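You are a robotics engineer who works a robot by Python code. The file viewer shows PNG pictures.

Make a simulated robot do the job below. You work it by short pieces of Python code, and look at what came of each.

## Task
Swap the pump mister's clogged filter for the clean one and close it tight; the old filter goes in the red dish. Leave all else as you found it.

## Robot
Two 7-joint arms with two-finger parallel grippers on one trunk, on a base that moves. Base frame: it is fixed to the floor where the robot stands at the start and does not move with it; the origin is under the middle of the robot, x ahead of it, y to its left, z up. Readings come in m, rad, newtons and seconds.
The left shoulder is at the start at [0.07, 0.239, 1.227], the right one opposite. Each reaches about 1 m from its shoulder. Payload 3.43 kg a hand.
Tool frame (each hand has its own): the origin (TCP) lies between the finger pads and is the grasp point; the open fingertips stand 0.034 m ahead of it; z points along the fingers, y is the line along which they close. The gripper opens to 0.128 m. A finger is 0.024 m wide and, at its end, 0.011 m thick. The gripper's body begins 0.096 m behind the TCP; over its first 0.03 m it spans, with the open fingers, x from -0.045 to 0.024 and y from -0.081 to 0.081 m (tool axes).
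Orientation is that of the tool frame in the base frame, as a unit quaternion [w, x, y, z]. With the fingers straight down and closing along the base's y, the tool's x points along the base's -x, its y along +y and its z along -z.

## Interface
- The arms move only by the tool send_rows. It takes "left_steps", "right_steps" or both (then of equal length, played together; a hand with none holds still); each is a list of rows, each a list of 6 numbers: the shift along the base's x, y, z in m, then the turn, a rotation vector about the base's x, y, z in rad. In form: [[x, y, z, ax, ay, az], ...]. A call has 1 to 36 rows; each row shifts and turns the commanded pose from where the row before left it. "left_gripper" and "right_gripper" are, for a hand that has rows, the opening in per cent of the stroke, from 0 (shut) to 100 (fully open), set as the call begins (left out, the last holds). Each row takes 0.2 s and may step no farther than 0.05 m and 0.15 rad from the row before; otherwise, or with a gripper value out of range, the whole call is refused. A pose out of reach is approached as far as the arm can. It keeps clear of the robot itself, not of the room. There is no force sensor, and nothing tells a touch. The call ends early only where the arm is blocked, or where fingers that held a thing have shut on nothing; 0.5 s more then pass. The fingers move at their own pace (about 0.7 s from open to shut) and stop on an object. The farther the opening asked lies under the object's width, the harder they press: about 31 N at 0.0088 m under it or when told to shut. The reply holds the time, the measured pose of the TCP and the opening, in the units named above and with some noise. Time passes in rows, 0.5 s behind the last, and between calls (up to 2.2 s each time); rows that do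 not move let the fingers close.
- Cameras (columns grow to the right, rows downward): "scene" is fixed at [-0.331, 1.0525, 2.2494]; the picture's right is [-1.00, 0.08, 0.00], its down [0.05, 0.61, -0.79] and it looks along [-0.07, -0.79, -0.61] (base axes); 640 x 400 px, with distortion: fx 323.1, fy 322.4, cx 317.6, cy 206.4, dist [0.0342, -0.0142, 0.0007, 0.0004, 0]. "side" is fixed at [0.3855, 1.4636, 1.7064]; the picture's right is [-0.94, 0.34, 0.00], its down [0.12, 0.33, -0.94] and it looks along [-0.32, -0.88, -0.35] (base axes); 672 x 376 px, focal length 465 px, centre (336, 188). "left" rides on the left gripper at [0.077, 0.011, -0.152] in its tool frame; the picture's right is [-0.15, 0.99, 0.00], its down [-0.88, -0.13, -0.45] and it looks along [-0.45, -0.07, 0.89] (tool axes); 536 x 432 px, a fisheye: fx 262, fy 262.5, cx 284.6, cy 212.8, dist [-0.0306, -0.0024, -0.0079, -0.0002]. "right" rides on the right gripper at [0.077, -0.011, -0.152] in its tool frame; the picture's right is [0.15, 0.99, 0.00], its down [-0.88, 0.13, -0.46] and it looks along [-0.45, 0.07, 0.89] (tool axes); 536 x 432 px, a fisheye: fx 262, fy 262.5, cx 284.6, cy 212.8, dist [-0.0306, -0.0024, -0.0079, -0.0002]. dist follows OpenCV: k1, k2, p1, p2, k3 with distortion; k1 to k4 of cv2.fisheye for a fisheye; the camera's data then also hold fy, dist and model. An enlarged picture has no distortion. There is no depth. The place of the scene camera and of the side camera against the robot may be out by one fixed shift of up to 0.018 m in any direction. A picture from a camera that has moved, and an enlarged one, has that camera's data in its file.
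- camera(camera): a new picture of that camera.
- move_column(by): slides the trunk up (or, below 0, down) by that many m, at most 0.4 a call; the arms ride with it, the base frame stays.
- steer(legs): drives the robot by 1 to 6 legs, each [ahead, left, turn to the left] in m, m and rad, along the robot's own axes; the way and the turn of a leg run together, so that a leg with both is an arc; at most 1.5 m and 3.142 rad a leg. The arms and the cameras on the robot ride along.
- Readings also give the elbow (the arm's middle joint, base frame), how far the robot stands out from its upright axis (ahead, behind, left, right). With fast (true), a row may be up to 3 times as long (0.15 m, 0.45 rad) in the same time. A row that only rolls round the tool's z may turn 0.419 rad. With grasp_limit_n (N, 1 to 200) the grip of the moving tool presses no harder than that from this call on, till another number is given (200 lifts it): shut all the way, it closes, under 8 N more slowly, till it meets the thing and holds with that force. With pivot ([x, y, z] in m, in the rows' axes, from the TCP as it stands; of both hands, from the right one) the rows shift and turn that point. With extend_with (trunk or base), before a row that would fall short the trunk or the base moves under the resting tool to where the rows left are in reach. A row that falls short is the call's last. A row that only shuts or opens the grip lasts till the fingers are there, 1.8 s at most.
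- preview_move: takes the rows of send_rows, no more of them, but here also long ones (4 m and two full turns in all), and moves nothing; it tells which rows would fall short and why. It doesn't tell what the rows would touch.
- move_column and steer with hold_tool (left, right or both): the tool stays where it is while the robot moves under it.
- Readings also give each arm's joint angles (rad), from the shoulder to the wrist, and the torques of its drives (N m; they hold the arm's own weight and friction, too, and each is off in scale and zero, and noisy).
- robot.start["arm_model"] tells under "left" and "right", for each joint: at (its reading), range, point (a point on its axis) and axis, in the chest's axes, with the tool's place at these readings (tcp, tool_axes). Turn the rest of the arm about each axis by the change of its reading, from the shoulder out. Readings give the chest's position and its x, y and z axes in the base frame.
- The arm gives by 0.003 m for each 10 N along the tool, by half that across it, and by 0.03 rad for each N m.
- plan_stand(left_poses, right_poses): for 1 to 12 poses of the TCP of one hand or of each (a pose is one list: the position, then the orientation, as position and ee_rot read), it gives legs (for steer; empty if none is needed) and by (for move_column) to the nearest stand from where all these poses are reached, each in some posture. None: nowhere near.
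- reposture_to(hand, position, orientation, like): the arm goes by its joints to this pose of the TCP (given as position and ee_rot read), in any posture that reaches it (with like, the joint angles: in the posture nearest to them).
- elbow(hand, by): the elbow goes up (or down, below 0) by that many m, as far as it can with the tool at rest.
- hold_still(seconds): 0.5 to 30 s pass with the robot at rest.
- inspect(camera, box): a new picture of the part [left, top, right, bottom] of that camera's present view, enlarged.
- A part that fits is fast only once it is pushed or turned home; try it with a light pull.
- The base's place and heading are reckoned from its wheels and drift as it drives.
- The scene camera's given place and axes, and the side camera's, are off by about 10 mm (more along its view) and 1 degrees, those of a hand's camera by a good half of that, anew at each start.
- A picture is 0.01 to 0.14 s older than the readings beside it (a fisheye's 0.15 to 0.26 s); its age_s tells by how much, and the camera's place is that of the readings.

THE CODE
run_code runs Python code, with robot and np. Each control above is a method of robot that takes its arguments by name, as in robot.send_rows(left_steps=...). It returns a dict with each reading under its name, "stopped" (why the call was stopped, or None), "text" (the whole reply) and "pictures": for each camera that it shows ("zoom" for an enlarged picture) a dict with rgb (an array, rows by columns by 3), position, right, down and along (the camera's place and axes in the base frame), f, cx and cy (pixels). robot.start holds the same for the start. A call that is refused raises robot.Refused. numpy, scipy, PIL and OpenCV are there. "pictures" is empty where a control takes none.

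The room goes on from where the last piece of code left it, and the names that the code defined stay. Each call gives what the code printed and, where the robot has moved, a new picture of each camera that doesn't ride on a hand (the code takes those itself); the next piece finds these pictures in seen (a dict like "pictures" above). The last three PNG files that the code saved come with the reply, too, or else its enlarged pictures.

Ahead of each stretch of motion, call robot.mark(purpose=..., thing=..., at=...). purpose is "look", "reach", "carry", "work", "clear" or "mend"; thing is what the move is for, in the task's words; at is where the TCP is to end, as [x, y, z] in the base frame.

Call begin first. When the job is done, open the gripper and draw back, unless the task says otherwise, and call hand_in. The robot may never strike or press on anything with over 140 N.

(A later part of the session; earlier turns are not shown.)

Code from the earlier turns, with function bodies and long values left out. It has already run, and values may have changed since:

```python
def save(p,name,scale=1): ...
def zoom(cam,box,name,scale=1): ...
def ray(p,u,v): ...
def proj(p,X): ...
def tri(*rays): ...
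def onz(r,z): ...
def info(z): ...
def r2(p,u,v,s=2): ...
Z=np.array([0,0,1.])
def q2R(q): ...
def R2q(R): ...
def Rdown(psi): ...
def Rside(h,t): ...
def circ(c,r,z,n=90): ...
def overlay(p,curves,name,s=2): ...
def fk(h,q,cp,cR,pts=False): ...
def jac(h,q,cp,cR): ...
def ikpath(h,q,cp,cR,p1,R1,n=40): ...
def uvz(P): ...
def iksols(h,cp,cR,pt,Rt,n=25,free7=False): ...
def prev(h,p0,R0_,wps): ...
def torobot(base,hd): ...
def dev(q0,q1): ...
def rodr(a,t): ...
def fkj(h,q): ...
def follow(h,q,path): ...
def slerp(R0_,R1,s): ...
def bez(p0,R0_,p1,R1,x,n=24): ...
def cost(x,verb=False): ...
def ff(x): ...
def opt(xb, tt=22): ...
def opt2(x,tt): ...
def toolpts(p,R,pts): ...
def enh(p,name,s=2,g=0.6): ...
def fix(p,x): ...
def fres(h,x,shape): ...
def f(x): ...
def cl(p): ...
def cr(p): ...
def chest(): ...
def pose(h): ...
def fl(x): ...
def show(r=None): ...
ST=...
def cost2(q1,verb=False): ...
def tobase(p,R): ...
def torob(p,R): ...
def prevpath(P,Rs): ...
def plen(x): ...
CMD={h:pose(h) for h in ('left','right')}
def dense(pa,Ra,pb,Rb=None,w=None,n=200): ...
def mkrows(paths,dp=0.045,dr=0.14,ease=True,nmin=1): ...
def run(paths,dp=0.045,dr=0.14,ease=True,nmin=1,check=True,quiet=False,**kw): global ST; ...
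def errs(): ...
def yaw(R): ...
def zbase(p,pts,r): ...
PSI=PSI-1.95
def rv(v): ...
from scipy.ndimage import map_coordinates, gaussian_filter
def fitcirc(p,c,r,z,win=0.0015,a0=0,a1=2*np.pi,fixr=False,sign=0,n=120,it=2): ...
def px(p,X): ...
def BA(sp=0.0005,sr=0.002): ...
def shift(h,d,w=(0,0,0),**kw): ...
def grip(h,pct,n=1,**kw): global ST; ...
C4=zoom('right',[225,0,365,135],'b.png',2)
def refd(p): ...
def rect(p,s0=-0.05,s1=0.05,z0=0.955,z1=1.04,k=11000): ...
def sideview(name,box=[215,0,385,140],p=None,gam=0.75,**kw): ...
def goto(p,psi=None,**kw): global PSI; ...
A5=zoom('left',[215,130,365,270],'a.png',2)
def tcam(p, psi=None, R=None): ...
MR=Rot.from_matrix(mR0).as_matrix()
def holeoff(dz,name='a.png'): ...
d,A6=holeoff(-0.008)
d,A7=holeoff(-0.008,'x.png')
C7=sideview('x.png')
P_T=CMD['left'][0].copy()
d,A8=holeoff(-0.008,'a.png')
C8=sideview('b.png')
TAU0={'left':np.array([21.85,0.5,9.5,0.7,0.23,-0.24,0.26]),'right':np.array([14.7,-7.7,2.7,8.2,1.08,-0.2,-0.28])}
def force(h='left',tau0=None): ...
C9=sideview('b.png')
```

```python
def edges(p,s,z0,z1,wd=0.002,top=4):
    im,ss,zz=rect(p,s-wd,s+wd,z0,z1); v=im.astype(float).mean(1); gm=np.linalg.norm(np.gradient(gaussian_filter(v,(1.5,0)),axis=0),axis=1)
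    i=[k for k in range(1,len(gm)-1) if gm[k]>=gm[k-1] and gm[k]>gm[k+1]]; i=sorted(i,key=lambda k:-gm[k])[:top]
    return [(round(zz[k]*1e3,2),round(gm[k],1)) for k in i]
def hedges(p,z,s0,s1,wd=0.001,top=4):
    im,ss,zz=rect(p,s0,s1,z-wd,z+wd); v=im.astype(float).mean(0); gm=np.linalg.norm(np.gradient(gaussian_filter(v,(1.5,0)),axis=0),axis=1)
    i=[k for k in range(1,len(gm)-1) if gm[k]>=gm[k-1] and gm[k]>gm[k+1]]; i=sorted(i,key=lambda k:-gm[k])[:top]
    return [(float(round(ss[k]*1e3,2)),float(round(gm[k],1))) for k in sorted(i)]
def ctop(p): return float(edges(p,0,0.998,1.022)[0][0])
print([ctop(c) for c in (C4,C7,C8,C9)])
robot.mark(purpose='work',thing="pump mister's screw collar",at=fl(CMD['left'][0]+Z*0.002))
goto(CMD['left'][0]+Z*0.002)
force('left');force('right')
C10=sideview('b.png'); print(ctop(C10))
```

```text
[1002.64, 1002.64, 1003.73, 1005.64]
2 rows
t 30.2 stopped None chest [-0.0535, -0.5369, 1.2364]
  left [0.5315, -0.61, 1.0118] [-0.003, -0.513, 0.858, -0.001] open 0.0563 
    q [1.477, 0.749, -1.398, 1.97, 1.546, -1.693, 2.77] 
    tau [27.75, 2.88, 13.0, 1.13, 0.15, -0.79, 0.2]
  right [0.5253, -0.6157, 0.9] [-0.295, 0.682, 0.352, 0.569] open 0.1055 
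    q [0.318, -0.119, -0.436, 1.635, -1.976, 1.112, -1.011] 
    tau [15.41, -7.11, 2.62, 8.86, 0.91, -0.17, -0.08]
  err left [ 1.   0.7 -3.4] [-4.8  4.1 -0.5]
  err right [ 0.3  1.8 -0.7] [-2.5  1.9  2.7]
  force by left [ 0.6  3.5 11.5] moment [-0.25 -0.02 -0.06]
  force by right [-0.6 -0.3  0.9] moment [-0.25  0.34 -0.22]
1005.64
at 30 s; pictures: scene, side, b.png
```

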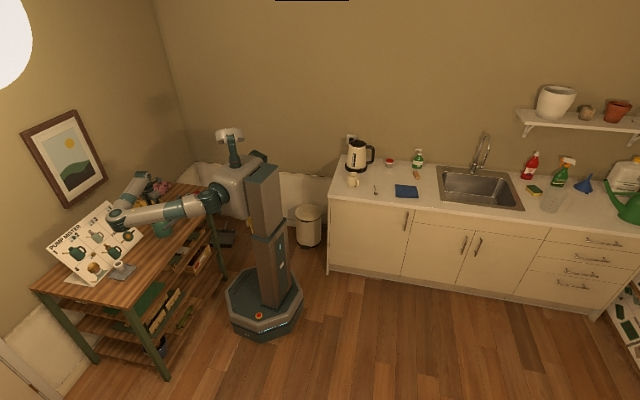

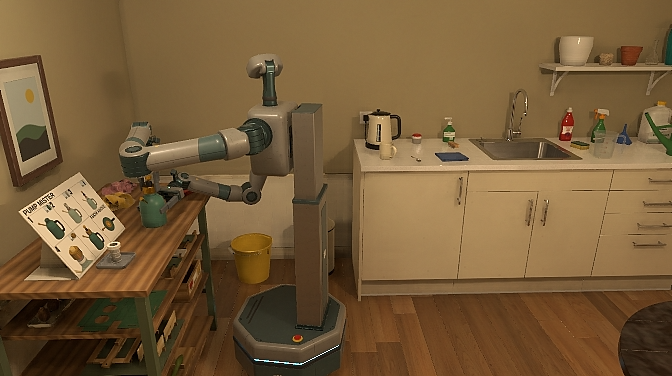

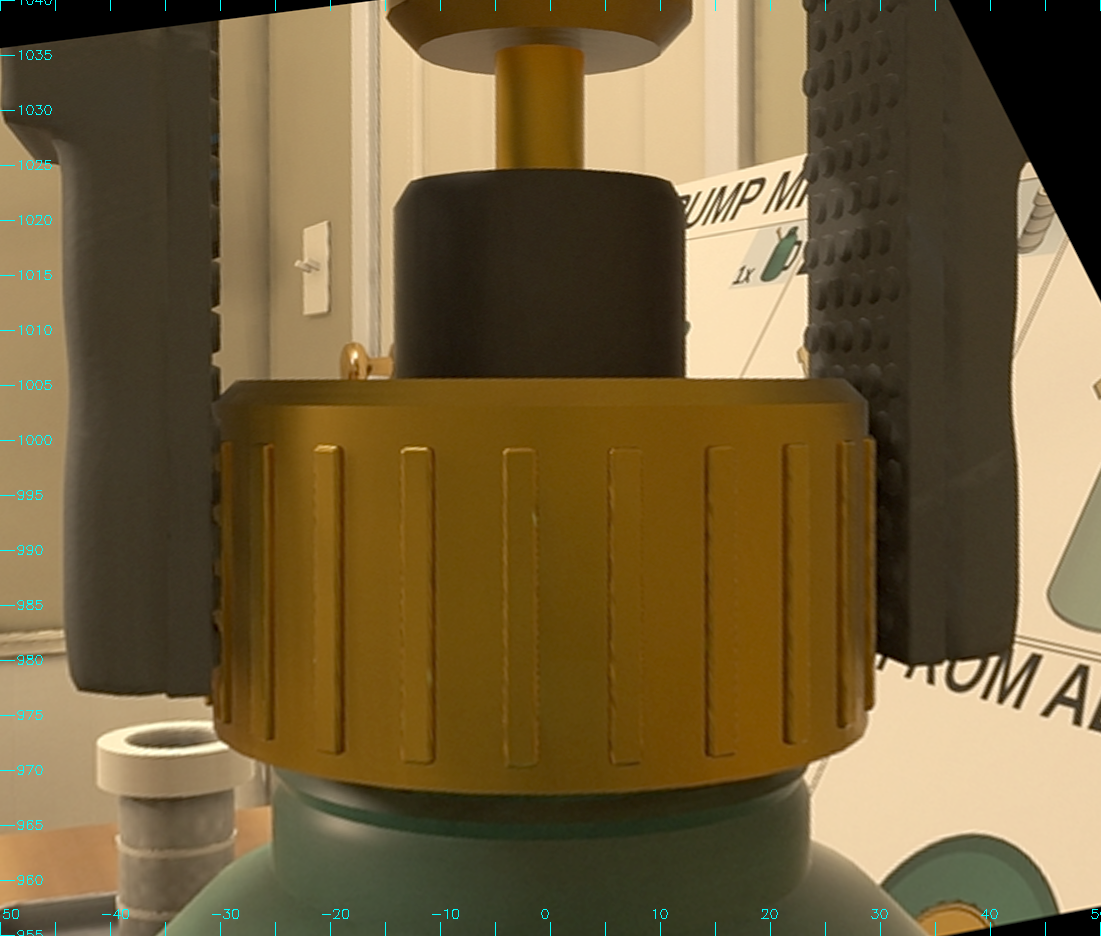

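```python
def roll(dpsi,pre=None,post=None,step=0.40,**kw):
    global ST,PSI
    n=int(np.ceil(abs(dpsi)/step+1)); wg=np.ones(n); wg[0]=wg[-1]=.5; wg*=dpsi/wg.sum()
    rows=[[0,0,0,0,0,float(a)] for a in wg]; d=np.zeros(3)
    if pre is not None: rows=[fl(pre)+[0,0,0],[0]*6]+rows; d=d+pre
    if post is not None: rows=rows+[fl(post)+[0,0,0]]; d=d+post
    ST=robot.send_rows(left_steps=rows,**kw); PSI+=dpsi
    CMD['left']=(CMD['left'][0]+d,rv(Z*dpsi)@CMD['left'][1]); show(); errs()
robot.mark(purpose='work',thing="pump mister's screw collar",at=fl(CMD['left'][0]-Z*0.003))
roll(-5.236,pre=np.array([0,0.0008,-0.003]),left_gripper=60)
d,A11=holeoff(-0.008,'a.png'); C11=sideview('b.png'); print(ctop(C11)); force('left')
```

```text
t 34.2 stopped None chest [-0.0541, -0.5374, 1.2314]
  left [0.5309, -0.6097, 1.0128] [-0.001, 0.872, -0.49, -0.003] open 0.0766 
    q [1.508, 0.747, -1.431, 1.965, 1.566, -1.682, -2.468] 
    tau [22.77, 1.05, 10.23, 0.12, 0.32, -0.24, 0.3]
  right [0.5249, -0.616, 0.8998] [-0.294, 0.682, 0.352, 0.57] open 0.1055 
    q [0.321, -0.119, -0.436, 1.642, -1.976, 1.115, -1.005] 
    tau [16.67, -8.47, 2.77, 9.86, 1.24, -0.44, -0.12]
  err left [0.4 0.2 0.6] [ 4.7  4.3 -7.7]
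  err right [-0.1  1.5 -0.9] [-3.1 -0.2  1. ]
hole rel TCP mm [ 0.78 -0.17 -8.  ] r 14.85 80 tool xy [ 0.55 -0.58] cam [ 0.5614 -0.6825  1.1648]
1005.64
  force by left [0.5 0.4 2.1] moment [-0.07  0.21  0.05]
at 34 s; pictures: scene, side, a.png, b.png
```

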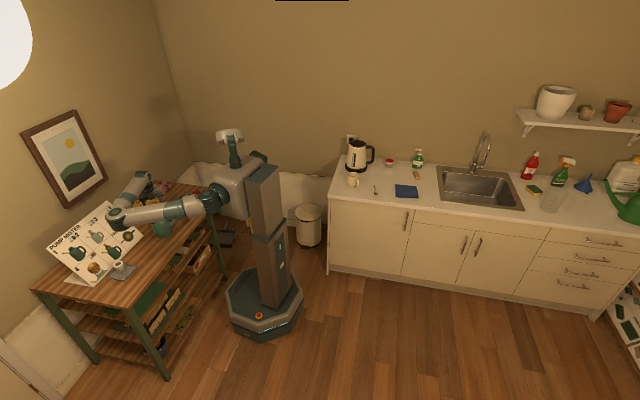

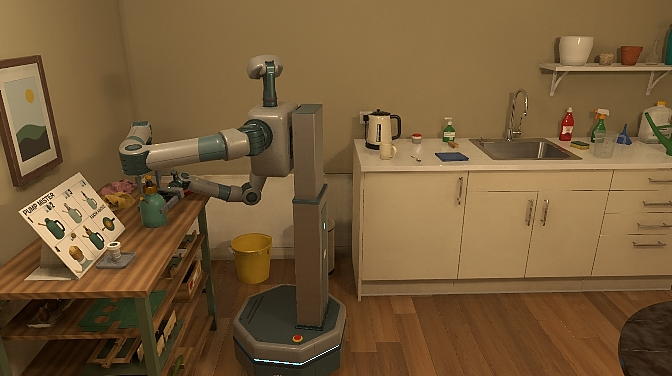

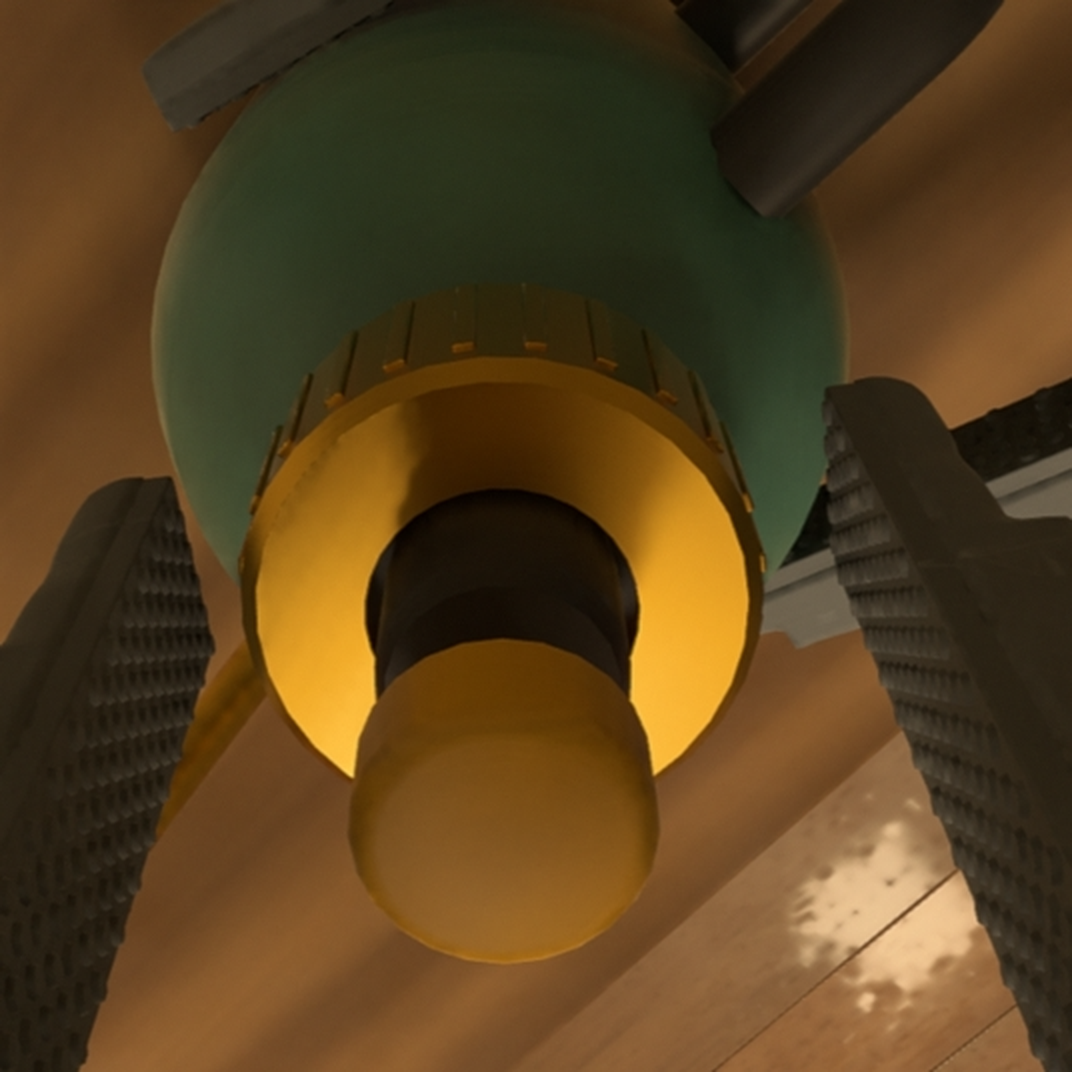

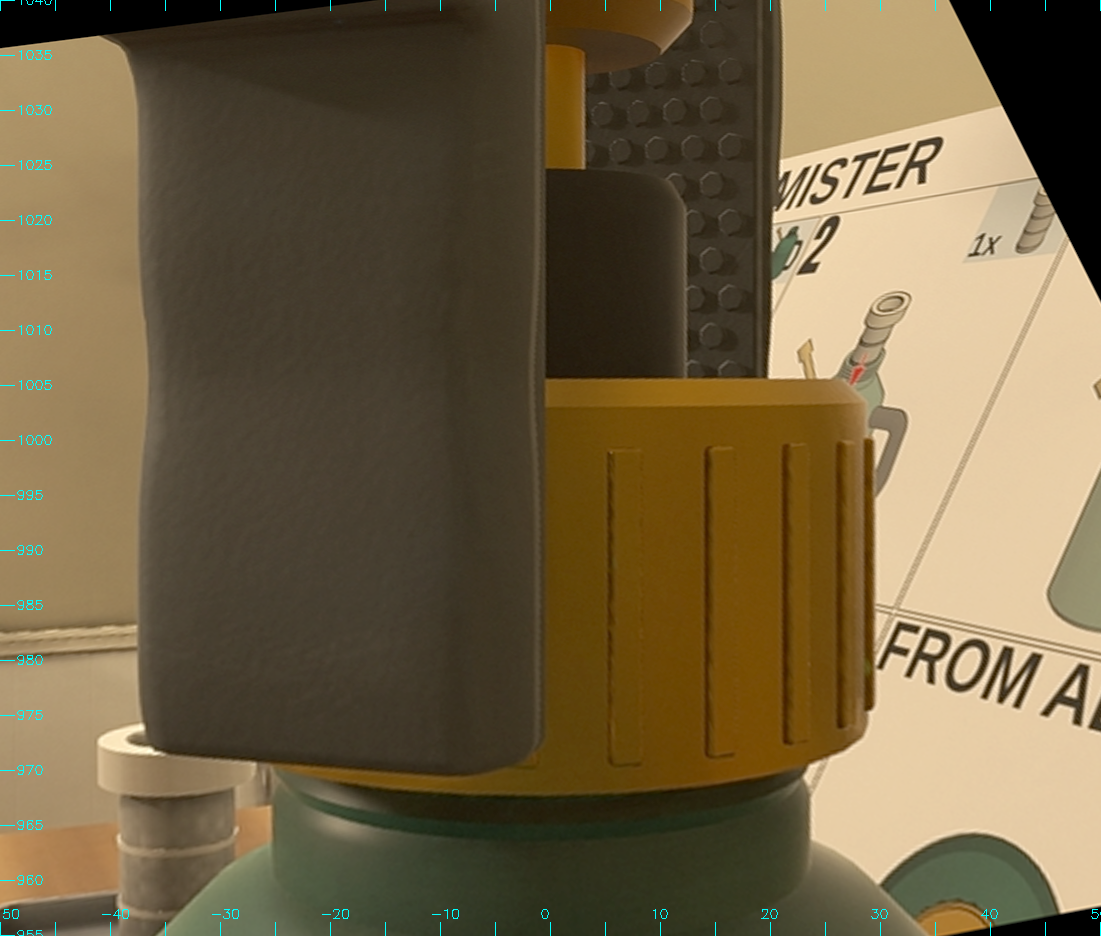

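```python
robot.mark(purpose='work',thing="pump mister's screw collar",at=fl(CMD['left'][0]+Z*0.004))
grip('left',0)
P_G2=CMD['left'][0].copy(); PSI_G2=PSI
goto(CMD['left'][0]+np.array([0.0005,0,0.0034]),PSI+1.886)
force('left');force('right')
C12=sideview('b.png'); print(ctop(C12),'expected on thread',1005.64+1.886*0.57)
d,A12=holeoff(-0.008,'a.png')
```

```text
t 35.1 stopped None chest [-0.054, -0.5372, 1.2314]
  left [0.5309, -0.6095, 1.012] [-0.001, 0.872, -0.489, -0.003] open 0.0565 
    q [1.508, 0.749, -1.429, 1.963, 1.566, -1.682, -2.47] 
    tau [22.76, -0.91, 9.29, 2.7, 0.68, 0.25, 0.32]
  right [0.5247, -0.6161, 0.8998] [-0.294, 0.682, 0.352, 0.57] open 0.1055 
    q [0.321, -0.117, -0.436, 1.642, -1.976, 1.115, -1.005] 
    tau [15.1, -9.23, 2.98, 9.32, 1.37, -0.78, -0.09]
  err left [ 0.4  0.4 -0.2] [ 4.7  4.3 -6. ]
  err right [-0.3  1.4 -0.9] [-3.1 -0.2  1. ]
15 rows
t 38.6 stopped None chest [-0.0529, -0.5359, 1.235]
  left [0.5305, -0.6092, 1.0138] [-0.001, 0.908, 0.42, 0.001] open 0.0565 
    q [1.494, 0.749, -1.417, 1.97, 1.553, -1.689, -0.579] 
    tau [24.31, -1.65, 10.93, 0.82, 0.72, 0.45, 0.44]
  right [0.525, -0.6167, 0.9005] [-0.297, 0.68, 0.35, 0.572] open 0.1055 
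    q [0.316, -0.117, -0.433, 1.634, -1.963, 1.11, -1.021] 
    tau [15.24, -10.09, 1.85, 8.58, 1.1, -0.43, -0.21]
  err left [-0.5  0.7 -1.8] [ 2.7 -1.  -3.3]
  err right [-0.   0.8 -0.2] [ 5.8 -1.9  1.9]
  force by left [-2.2 -3.2  4.1] moment [0.14 0.08 0.18]
  force by right [2.7 3.3 0.7] moment [-0.14  0.15 -0.14]
1006.64 expected on thread 1006.71502
hole rel TCP mm [ 0.58  0.15 -8.  ] r 14.87 75 tool xy [0.49 0.35] cam [ 0.5891 -0.5586  1.1667]
at 39 s; pictures: scene, side, b.png, a.png
```

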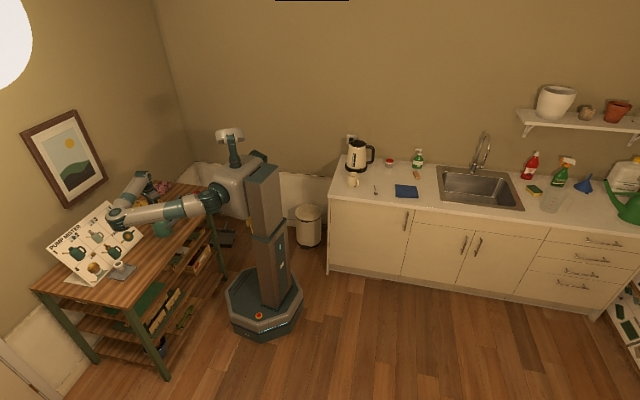

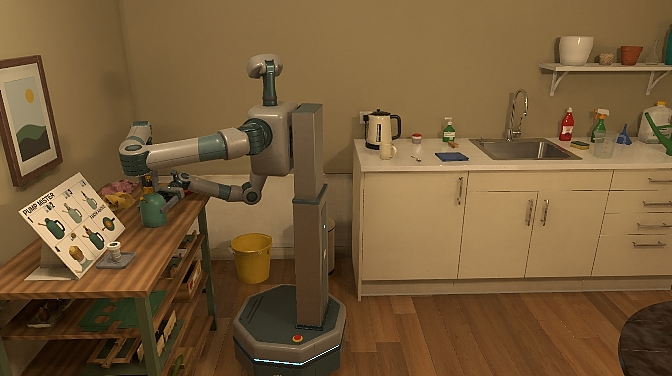

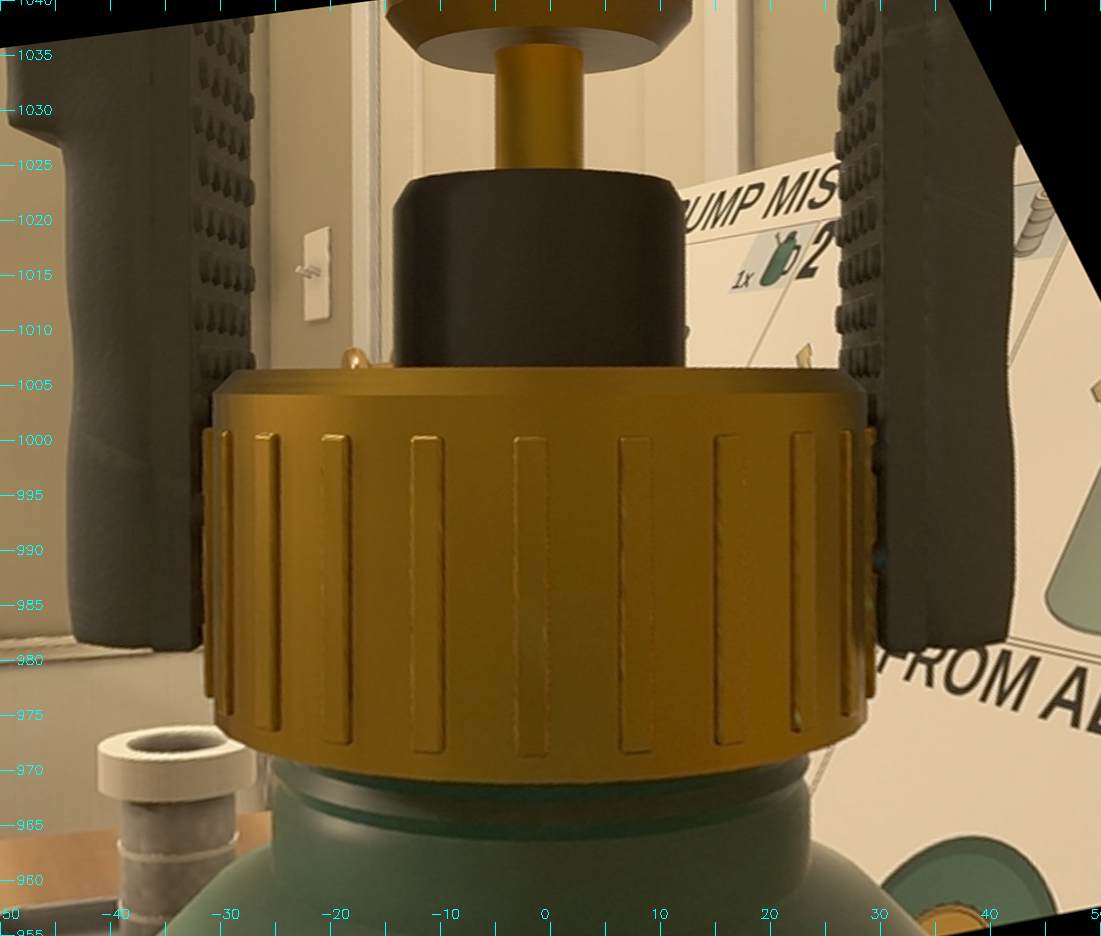

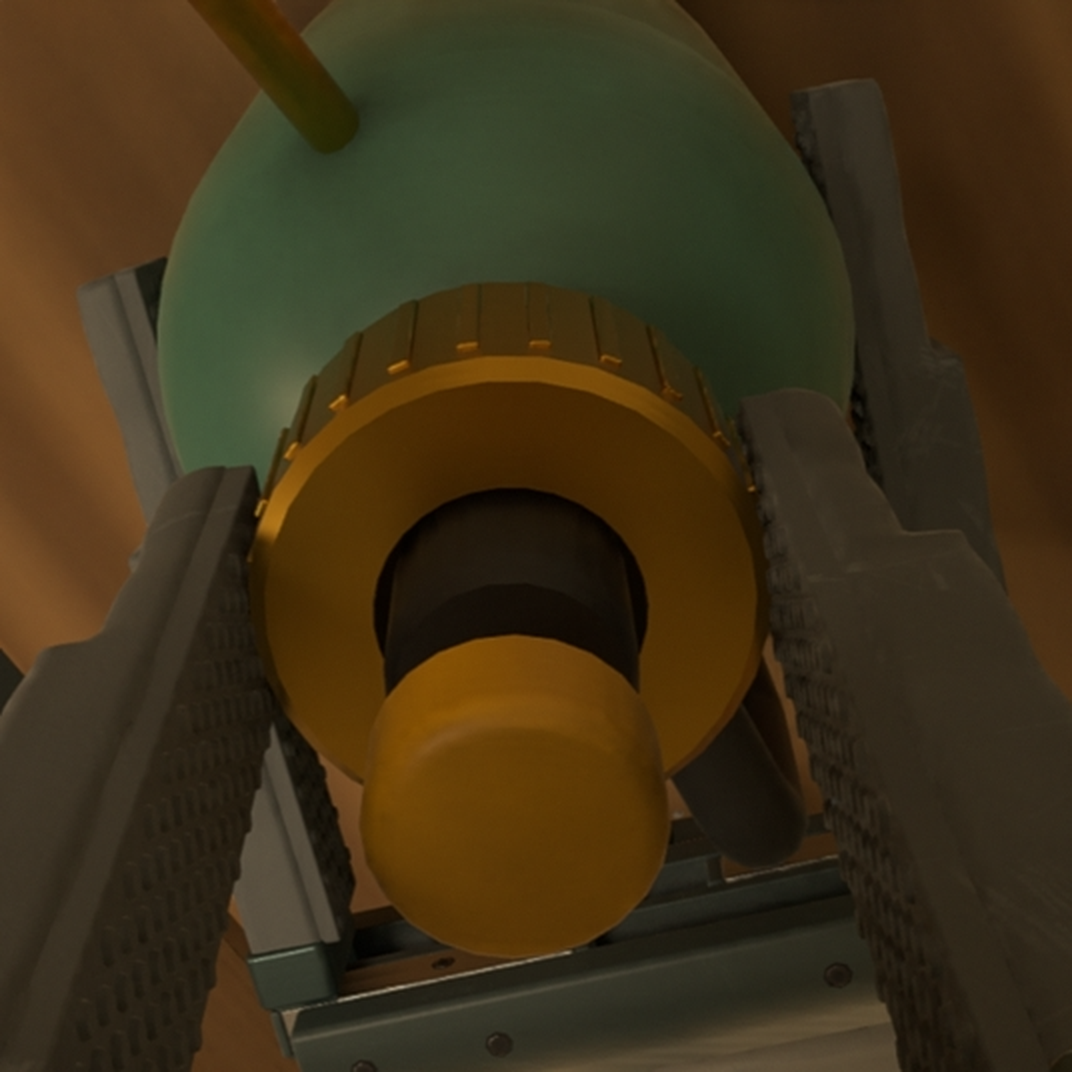

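```python
goto(CMD['left'][0]+np.array([0.0003,0.0003,0.0025]),PSI+3.3)
force('left');force('right')
C13=sideview('b.png'); print(ctop(C13),'expected on thread',1006.64+3.3*0.57)
d,A13=holeoff(-0.008,'a.png')
```

```text
25 rows
t 43.9 stopped None chest [-0.0523, -0.5382, 1.2308]
  left [0.5314, -0.6085, 1.015] [0.0, -0.49, 0.872, 0.002] open 0.0565 
    q [1.513, 0.749, -1.428, 1.967, 1.571, -1.686, 2.719] 
    tau [25.96, 2.74, 13.23, 1.06, -0.08, -0.58, 0.35]
  right [0.5253, -0.6162, 0.8993] [-0.295, 0.682, 0.353, 0.568] open 0.1055 
    q [0.323, -0.117, -0.438, 1.644, -1.979, 1.115, -1.0] 
    tau [15.02, -8.23, 2.96, 8.75, 1.15, -0.36, -0.11]
  err left [ 0.1  1.1 -3.1] [ 3.5  2.  -4.3]
  err right [ 0.3  1.3 -1.4] [-4.3  2.7  4.7]
  force by left [0.9 2.6 9.8] moment [-0.3  -0.12  0.09]
  force by right [-0.2  0.   1.1] moment [-0.05  0.19 -0.2 ]
1008.64 expected on thread 1008.521
hole rel TCP mm [-0.6  -0.27 -8.  ] r 14.86 75 tool xy [0.54 0.37] cam [ 0.4806 -0.6705  1.1684]
at 44 s; pictures: scene, side, b.png, a.png
```

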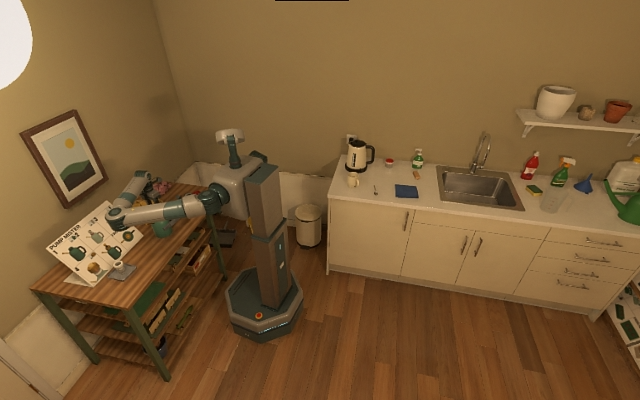

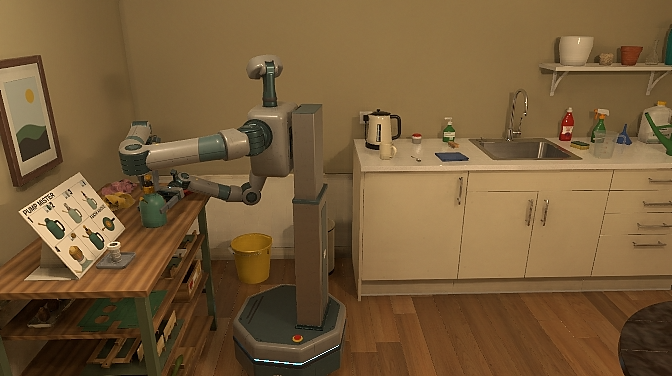

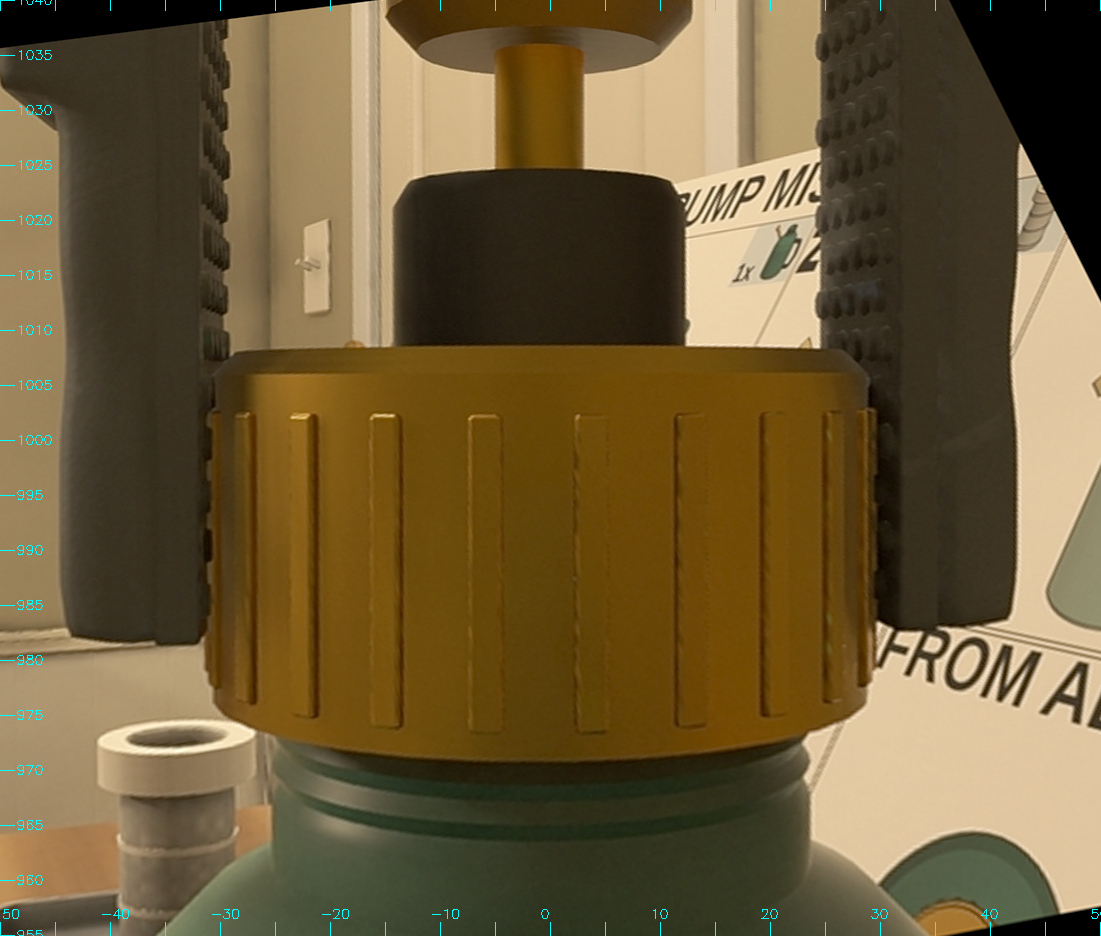

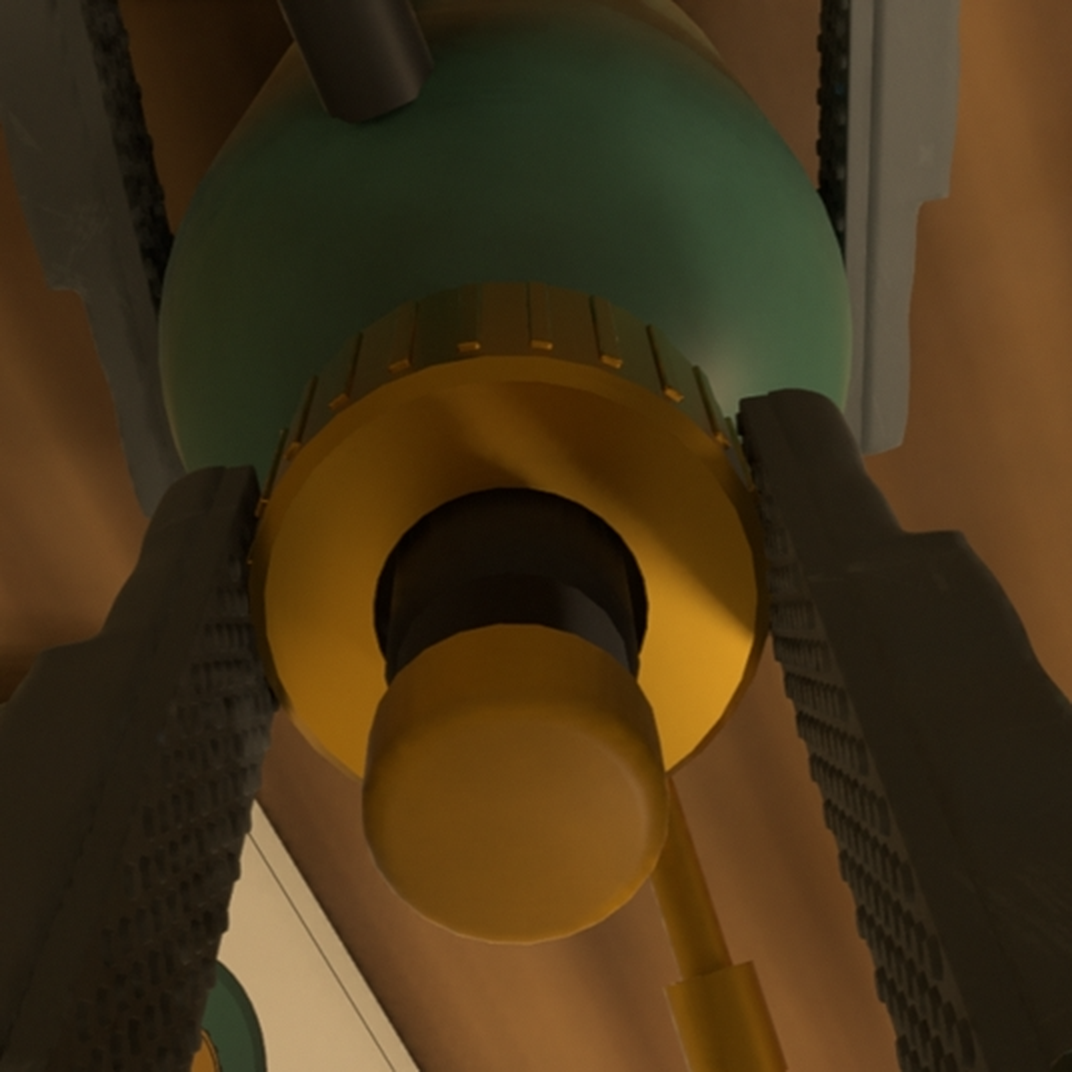

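```python
robot.mark(purpose='work',thing="pump mister's screw collar",at=fl(CMD['left'][0]))
roll(-5.236,pre=np.array([-0.0003,0.0,-0.0032]),left_gripper=60)
d,A14=holeoff(-0.008,'a.png')
assert np.linalg.norm(d[:2])<0.0018
grip('left',0)
P_G3=CMD['left'][0].copy(); PSI_G3=PSI
goto(CMD['left'][0]+np.array([0.0005,0.0003,0.0042]),PSI+2.33)
force('left');force('right')
C15=sideview('b.png'); print(ctop(C15),'expected on thread',1008.64+2.33*0.575)
d,A15=holeoff(-0.008,'a.png')
```

```text
t 47.9 stopped None chest [-0.0542, -0.5368, 1.2301]
  left [0.5307, -0.6091, 1.0142] [0.002, 0.86, -0.511, -0.002] open 0.0767 
    q [1.518, 0.75, -1.436, 1.963, 1.576, -1.677, -2.522] 
    tau [22.52, 0.22, 10.39, 0.32, 0.37, -0.3, 0.18]
  right [0.525, -0.6163, 0.8992] [-0.294, 0.681, 0.351, 0.571] open 0.1055 
    q [0.321, -0.119, -0.436, 1.644, -1.977, 1.115, -1.002] 
    tau [15.77, -8.42, 2.93, 9.57, 1.48, -0.57, -0.14]
  err left [-0.3  0.5 -0.7] [-1.4  5.5 -6.1]
  err right [-0.   1.2 -1.5] [-0.7 -2.1 -0.3]
hole rel TCP mm [ 0.79 -0.46 -8.  ] r 14.91 77 tool xy [ 0.78 -0.47] cam [ 0.5593 -0.6827  1.1652]
t 48.8 stopped None chest [-0.054, -0.5366, 1.2302]
  left [0.531, -0.6086, 1.0144] [0.002, 0.861, -0.508, -0.002] open 0.0566 
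    q [1.518, 0.75, -1.436, 1.967, 1.573, -1.677, -2.515] 
    tau [22.06, -0.07, 8.96, 0.79, 0.74, 0.06, 0.18]
  right [0.5249, -0.6163, 0.8993] [-0.294, 0.682, 0.352, 0.57] open 0.1055 
    q [0.323, -0.117, -0.436, 1.646, -1.979, 1.115, -1.0] 
    tau [16.23, -8.86, 2.41, 9.3, 1.38, -0.51, -0.05]
  err left [-0.   1.  -0.5] [-1.4  5.5  0.1]
  err right [-0.1  1.2 -1.4] [-3.1 -0.2  1. ]
18 rows
t 53.1 stopped None chest [-0.055, -0.5368, 1.2314]
  left [0.5296, -0.6094, 1.0146] [0.001, 0.807, 0.59, 0.002] open 0.0566 
    q [1.518, 0.75, -1.436, 1.976, 1.566, -1.679, -0.175] 
    tau [25.7, -0.66, 12.05, 0.7, 0.62, -0.04, 0.23]
  right [0.5251, -0.6166, 0.9004] [-0.295, 0.681, 0.351, 0.571] open 0.1055 
    q [0.319, -0.117, -0.436, 1.642, -1.97, 1.114, -1.009] 
    tau [15.73, -9.24, 1.84, 8.5, 1.19, -0.51, -0.13]
  err left [-1.9 -0.1 -4.5] [ 0.7 -4.4 -1.2]
  err right [ 0.1  0.9 -0.3] [ 0.6 -1.4  0.9]
  force by left [-1.3 -1.1  7.8] moment [ 0.11  0.12 -0.03]
  force by right [2.7 2.7 1. ] moment [-0.06  0.19 -0.09]
1010.0 expected on thread 1009.97975
hole rel TCP mm [ 0.54  0.62 -8.  ] r 14.93 78 tool xy [0.76 0.32] cam [ 0.5634 -0.5396  1.1682]
at 53 s; pictures: scene, side, b.png, a.png
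```

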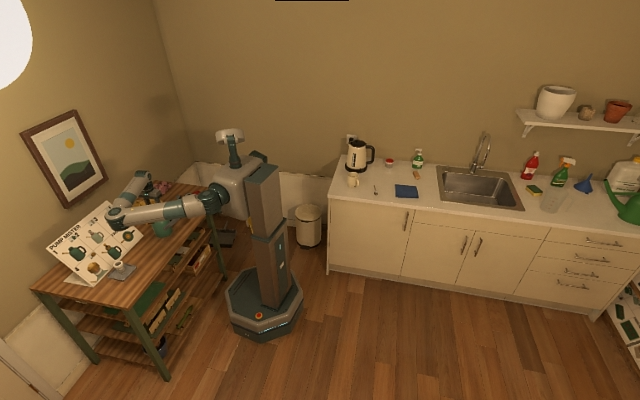

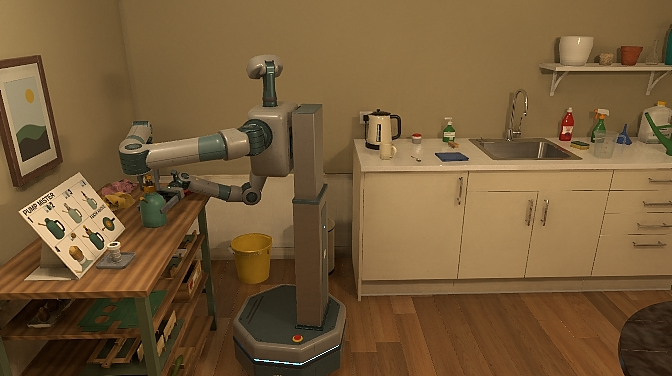

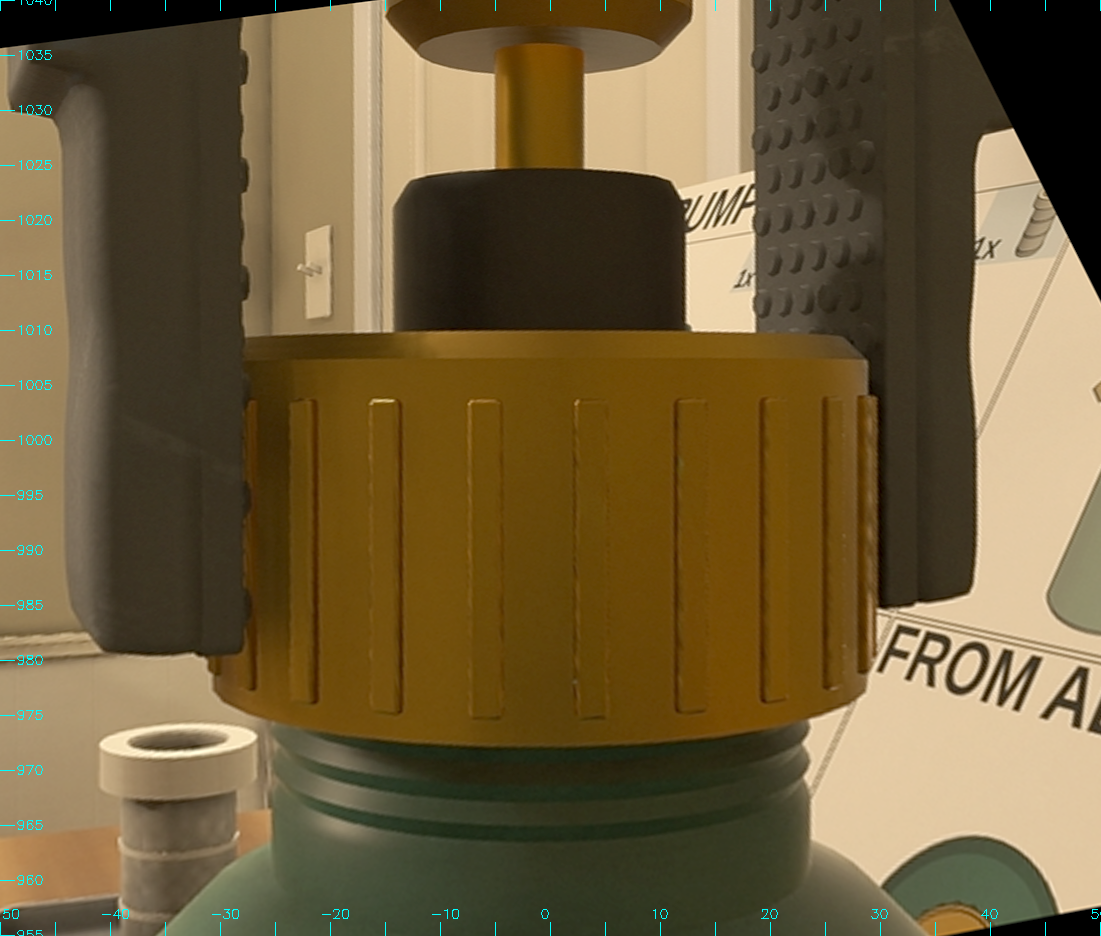

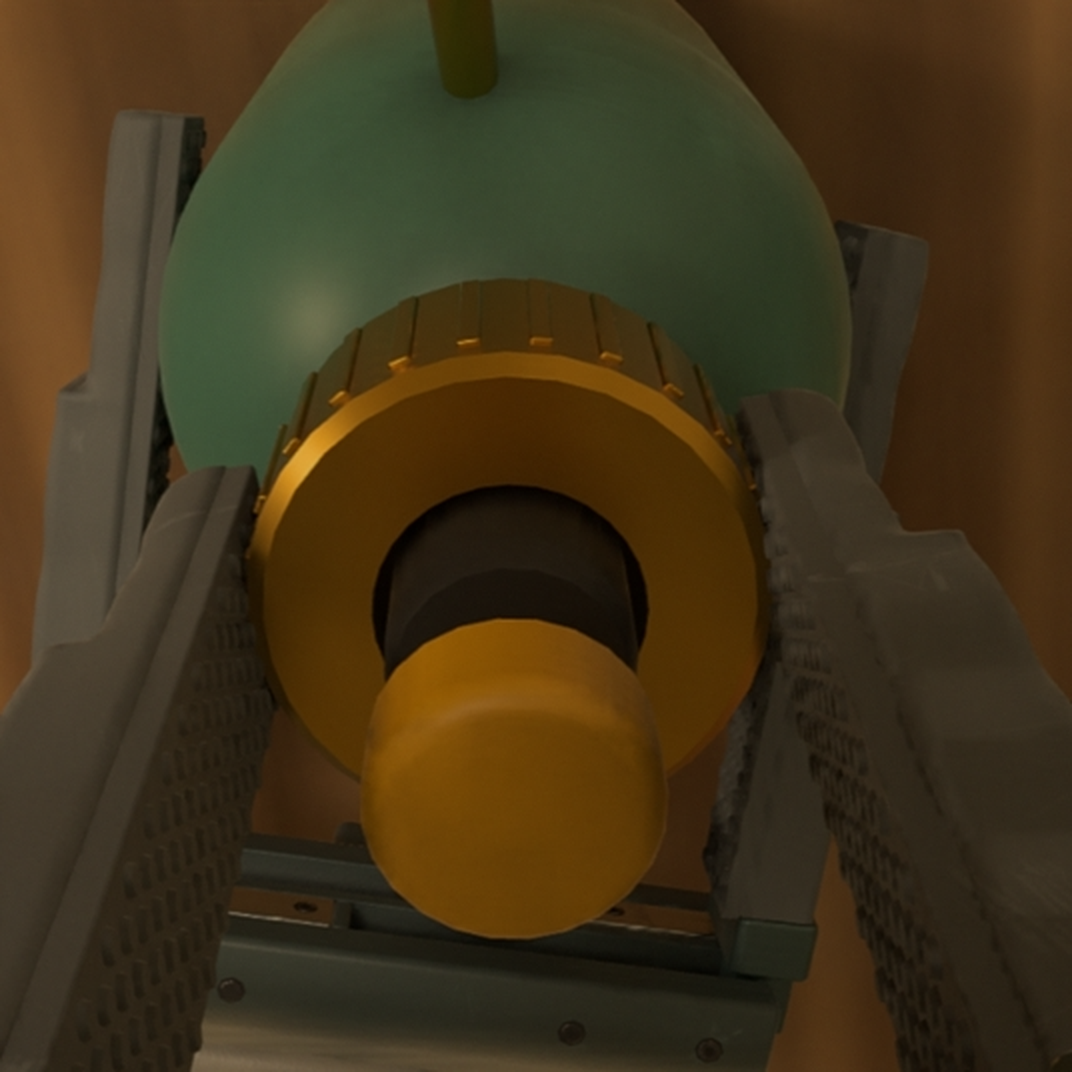

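```python
zc=1010.0
for dpsi in (1.0,1.95):
    goto(CMD['left'][0]+Z*0.00048*dpsi,PSI+dpsi); force('left')
    C16=sideview('b.png'); zc+=dpsi*0.575; print(ctop(C16),'expected on thread',zc)
    if abs(ctop(C16)-zc)>0.6: break
d,A16=holeoff(-0.008,'a.png')
```

```text
9 rows
t 55.4 stopped None chest [-0.054, -0.5367, 1.23]
  left [0.5312, -0.61, 1.0164] [0.0, 0.428, 0.904, 0.003] open 0.0566 
    q [1.522, 0.749, -1.435, 1.972, 1.571, -1.684, 0.817] 
    tau [28.1, 0.03, 13.69, -0.38, 0.09, -0.07, 0.28]
  right [0.5255, -0.6155, 0.8998] [-0.297, 0.681, 0.351, 0.569] open 0.1055 
    q [0.323, -0.117, -0.436, 1.644, -1.976, 1.115, -0.998] 
    tau [15.26, -8.26, 1.57, 8.3, 0.86, 0.09, -0.09]
  err left [-0.3 -0.7 -3.2] [ 5.4 -2.5 -6.6]
  err right [ 0.5  2.  -0.9] [2.  2.7 4.3]
  force by left [ 1.4 -1.3 11.9] moment [0.11 0.21 0.02]
1013.0 expected on thread 1010.575
hole rel TCP mm [-0.22  0.77 -8.  ] r 14.95 76 tool xy [0.73 0.33] cam [ 0.4903 -0.5422  1.168 ]
at 55 s; pictures: scene, side, b.png, a.png
```

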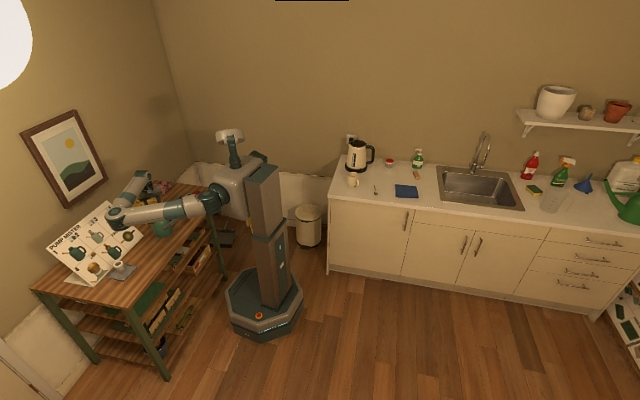

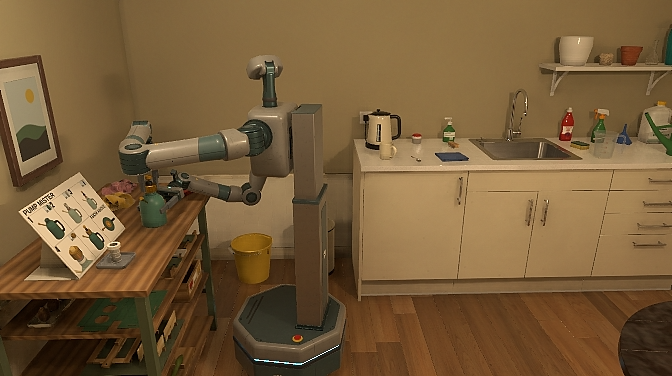

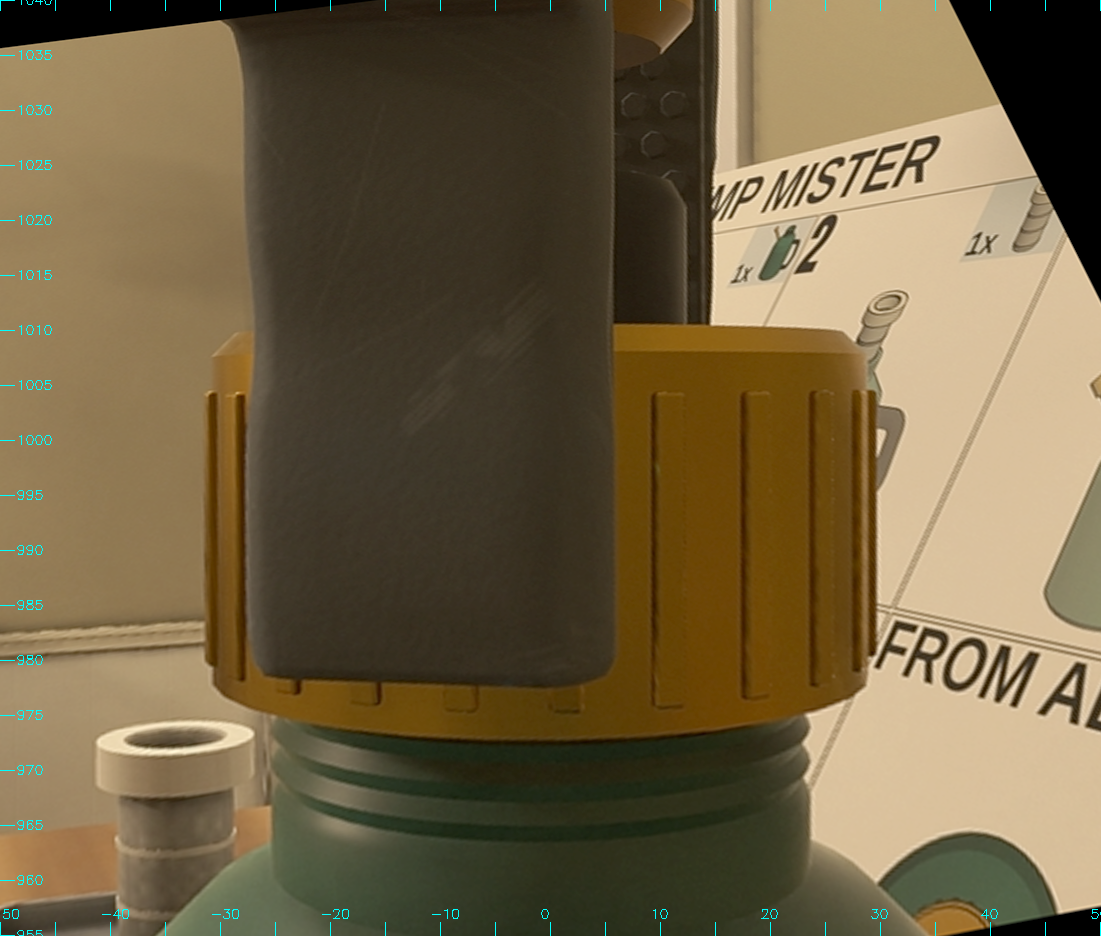

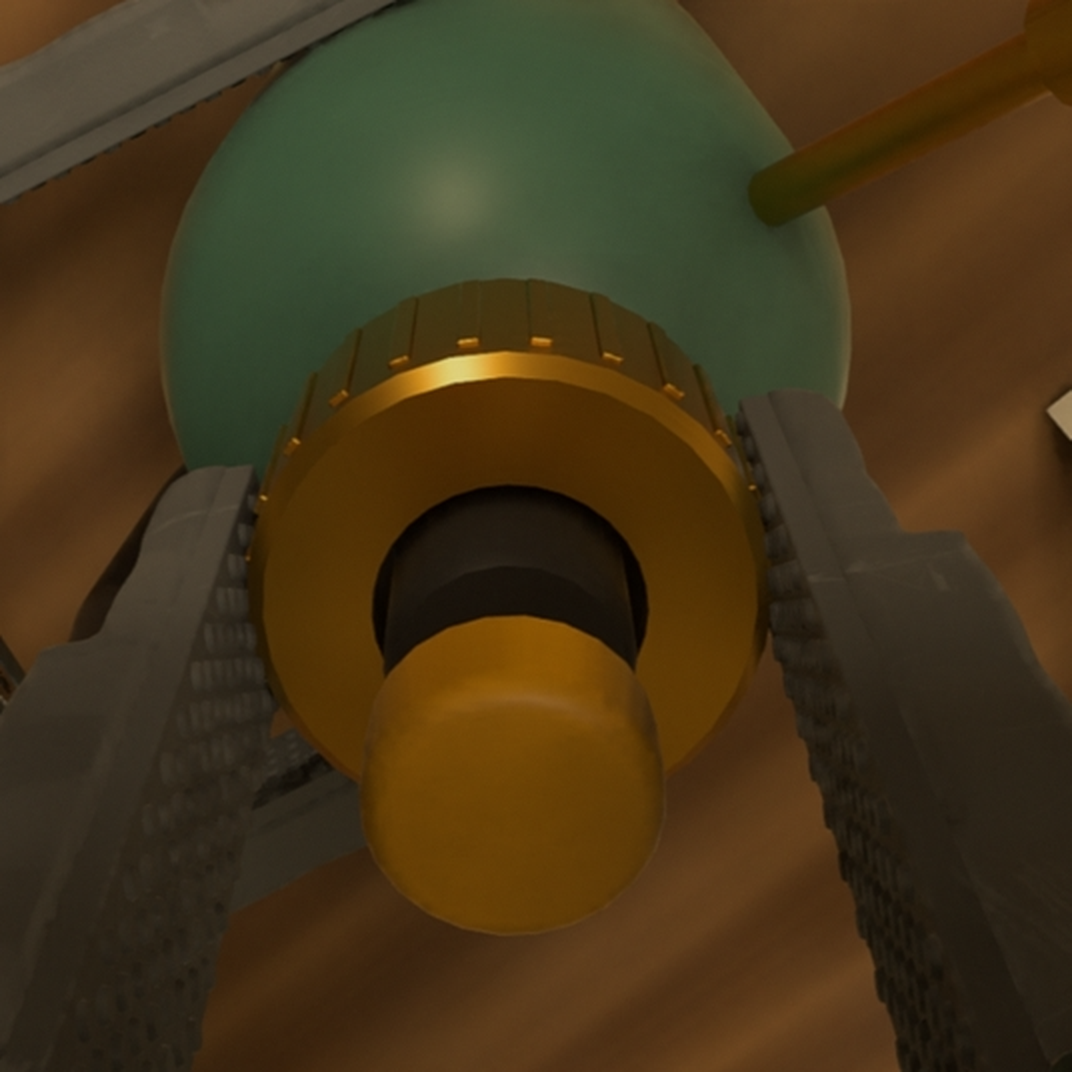

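```python
goto(CMD['left'][0]+Z*0.0007,PSI+2.0); force('left')
C17=sideview('b.png'); print(ctop(C17),'expected on thread',1010.58+2.0*.575)
d,A17=holeoff(-0.008,'a.png')
```

```text
16 rows
t 59.0 stopped None chest [-0.0535, -0.5364, 1.2314]
  left [0.5297, -0.6102, 1.0163] [0.002, -0.531, 0.847, 0.004] open 0.0566 
    q [1.513, 0.747, -1.426, 1.97, 1.567, -1.691, 2.824] 
    tau [23.53, -0.57, 9.88, 1.73, 0.69, 0.06, 0.32]
  right [0.525, -0.6153, 0.8996] [-0.295, 0.681, 0.353, 0.57] open 0.1055 
    q [0.321, -0.117, -0.436, 1.641, -1.97, 1.114, -1.009] 
    tau [15.3, -8.52, 2.65, 7.99, 1.0, -0.38, 0.02]
  err left [-1.8 -0.9 -4. ] [ 8.9  0.9 -2.3]
  err right [-0.   2.2 -1.1] [-2.3 -1.2  4.2]
  force by left [-2.7 -1.1  2.2] moment [ 0.02 -0.12  0.06]
1011.73 expected on thread 1011.73
hole rel TCP mm [-0.61 -0.55 -8.  ] r 14.92 76 tool xy [0.76 0.31] cam [ 0.4864 -0.6746  1.1691]
at 59 s; pictures: scene, side, b.png, a.png
```

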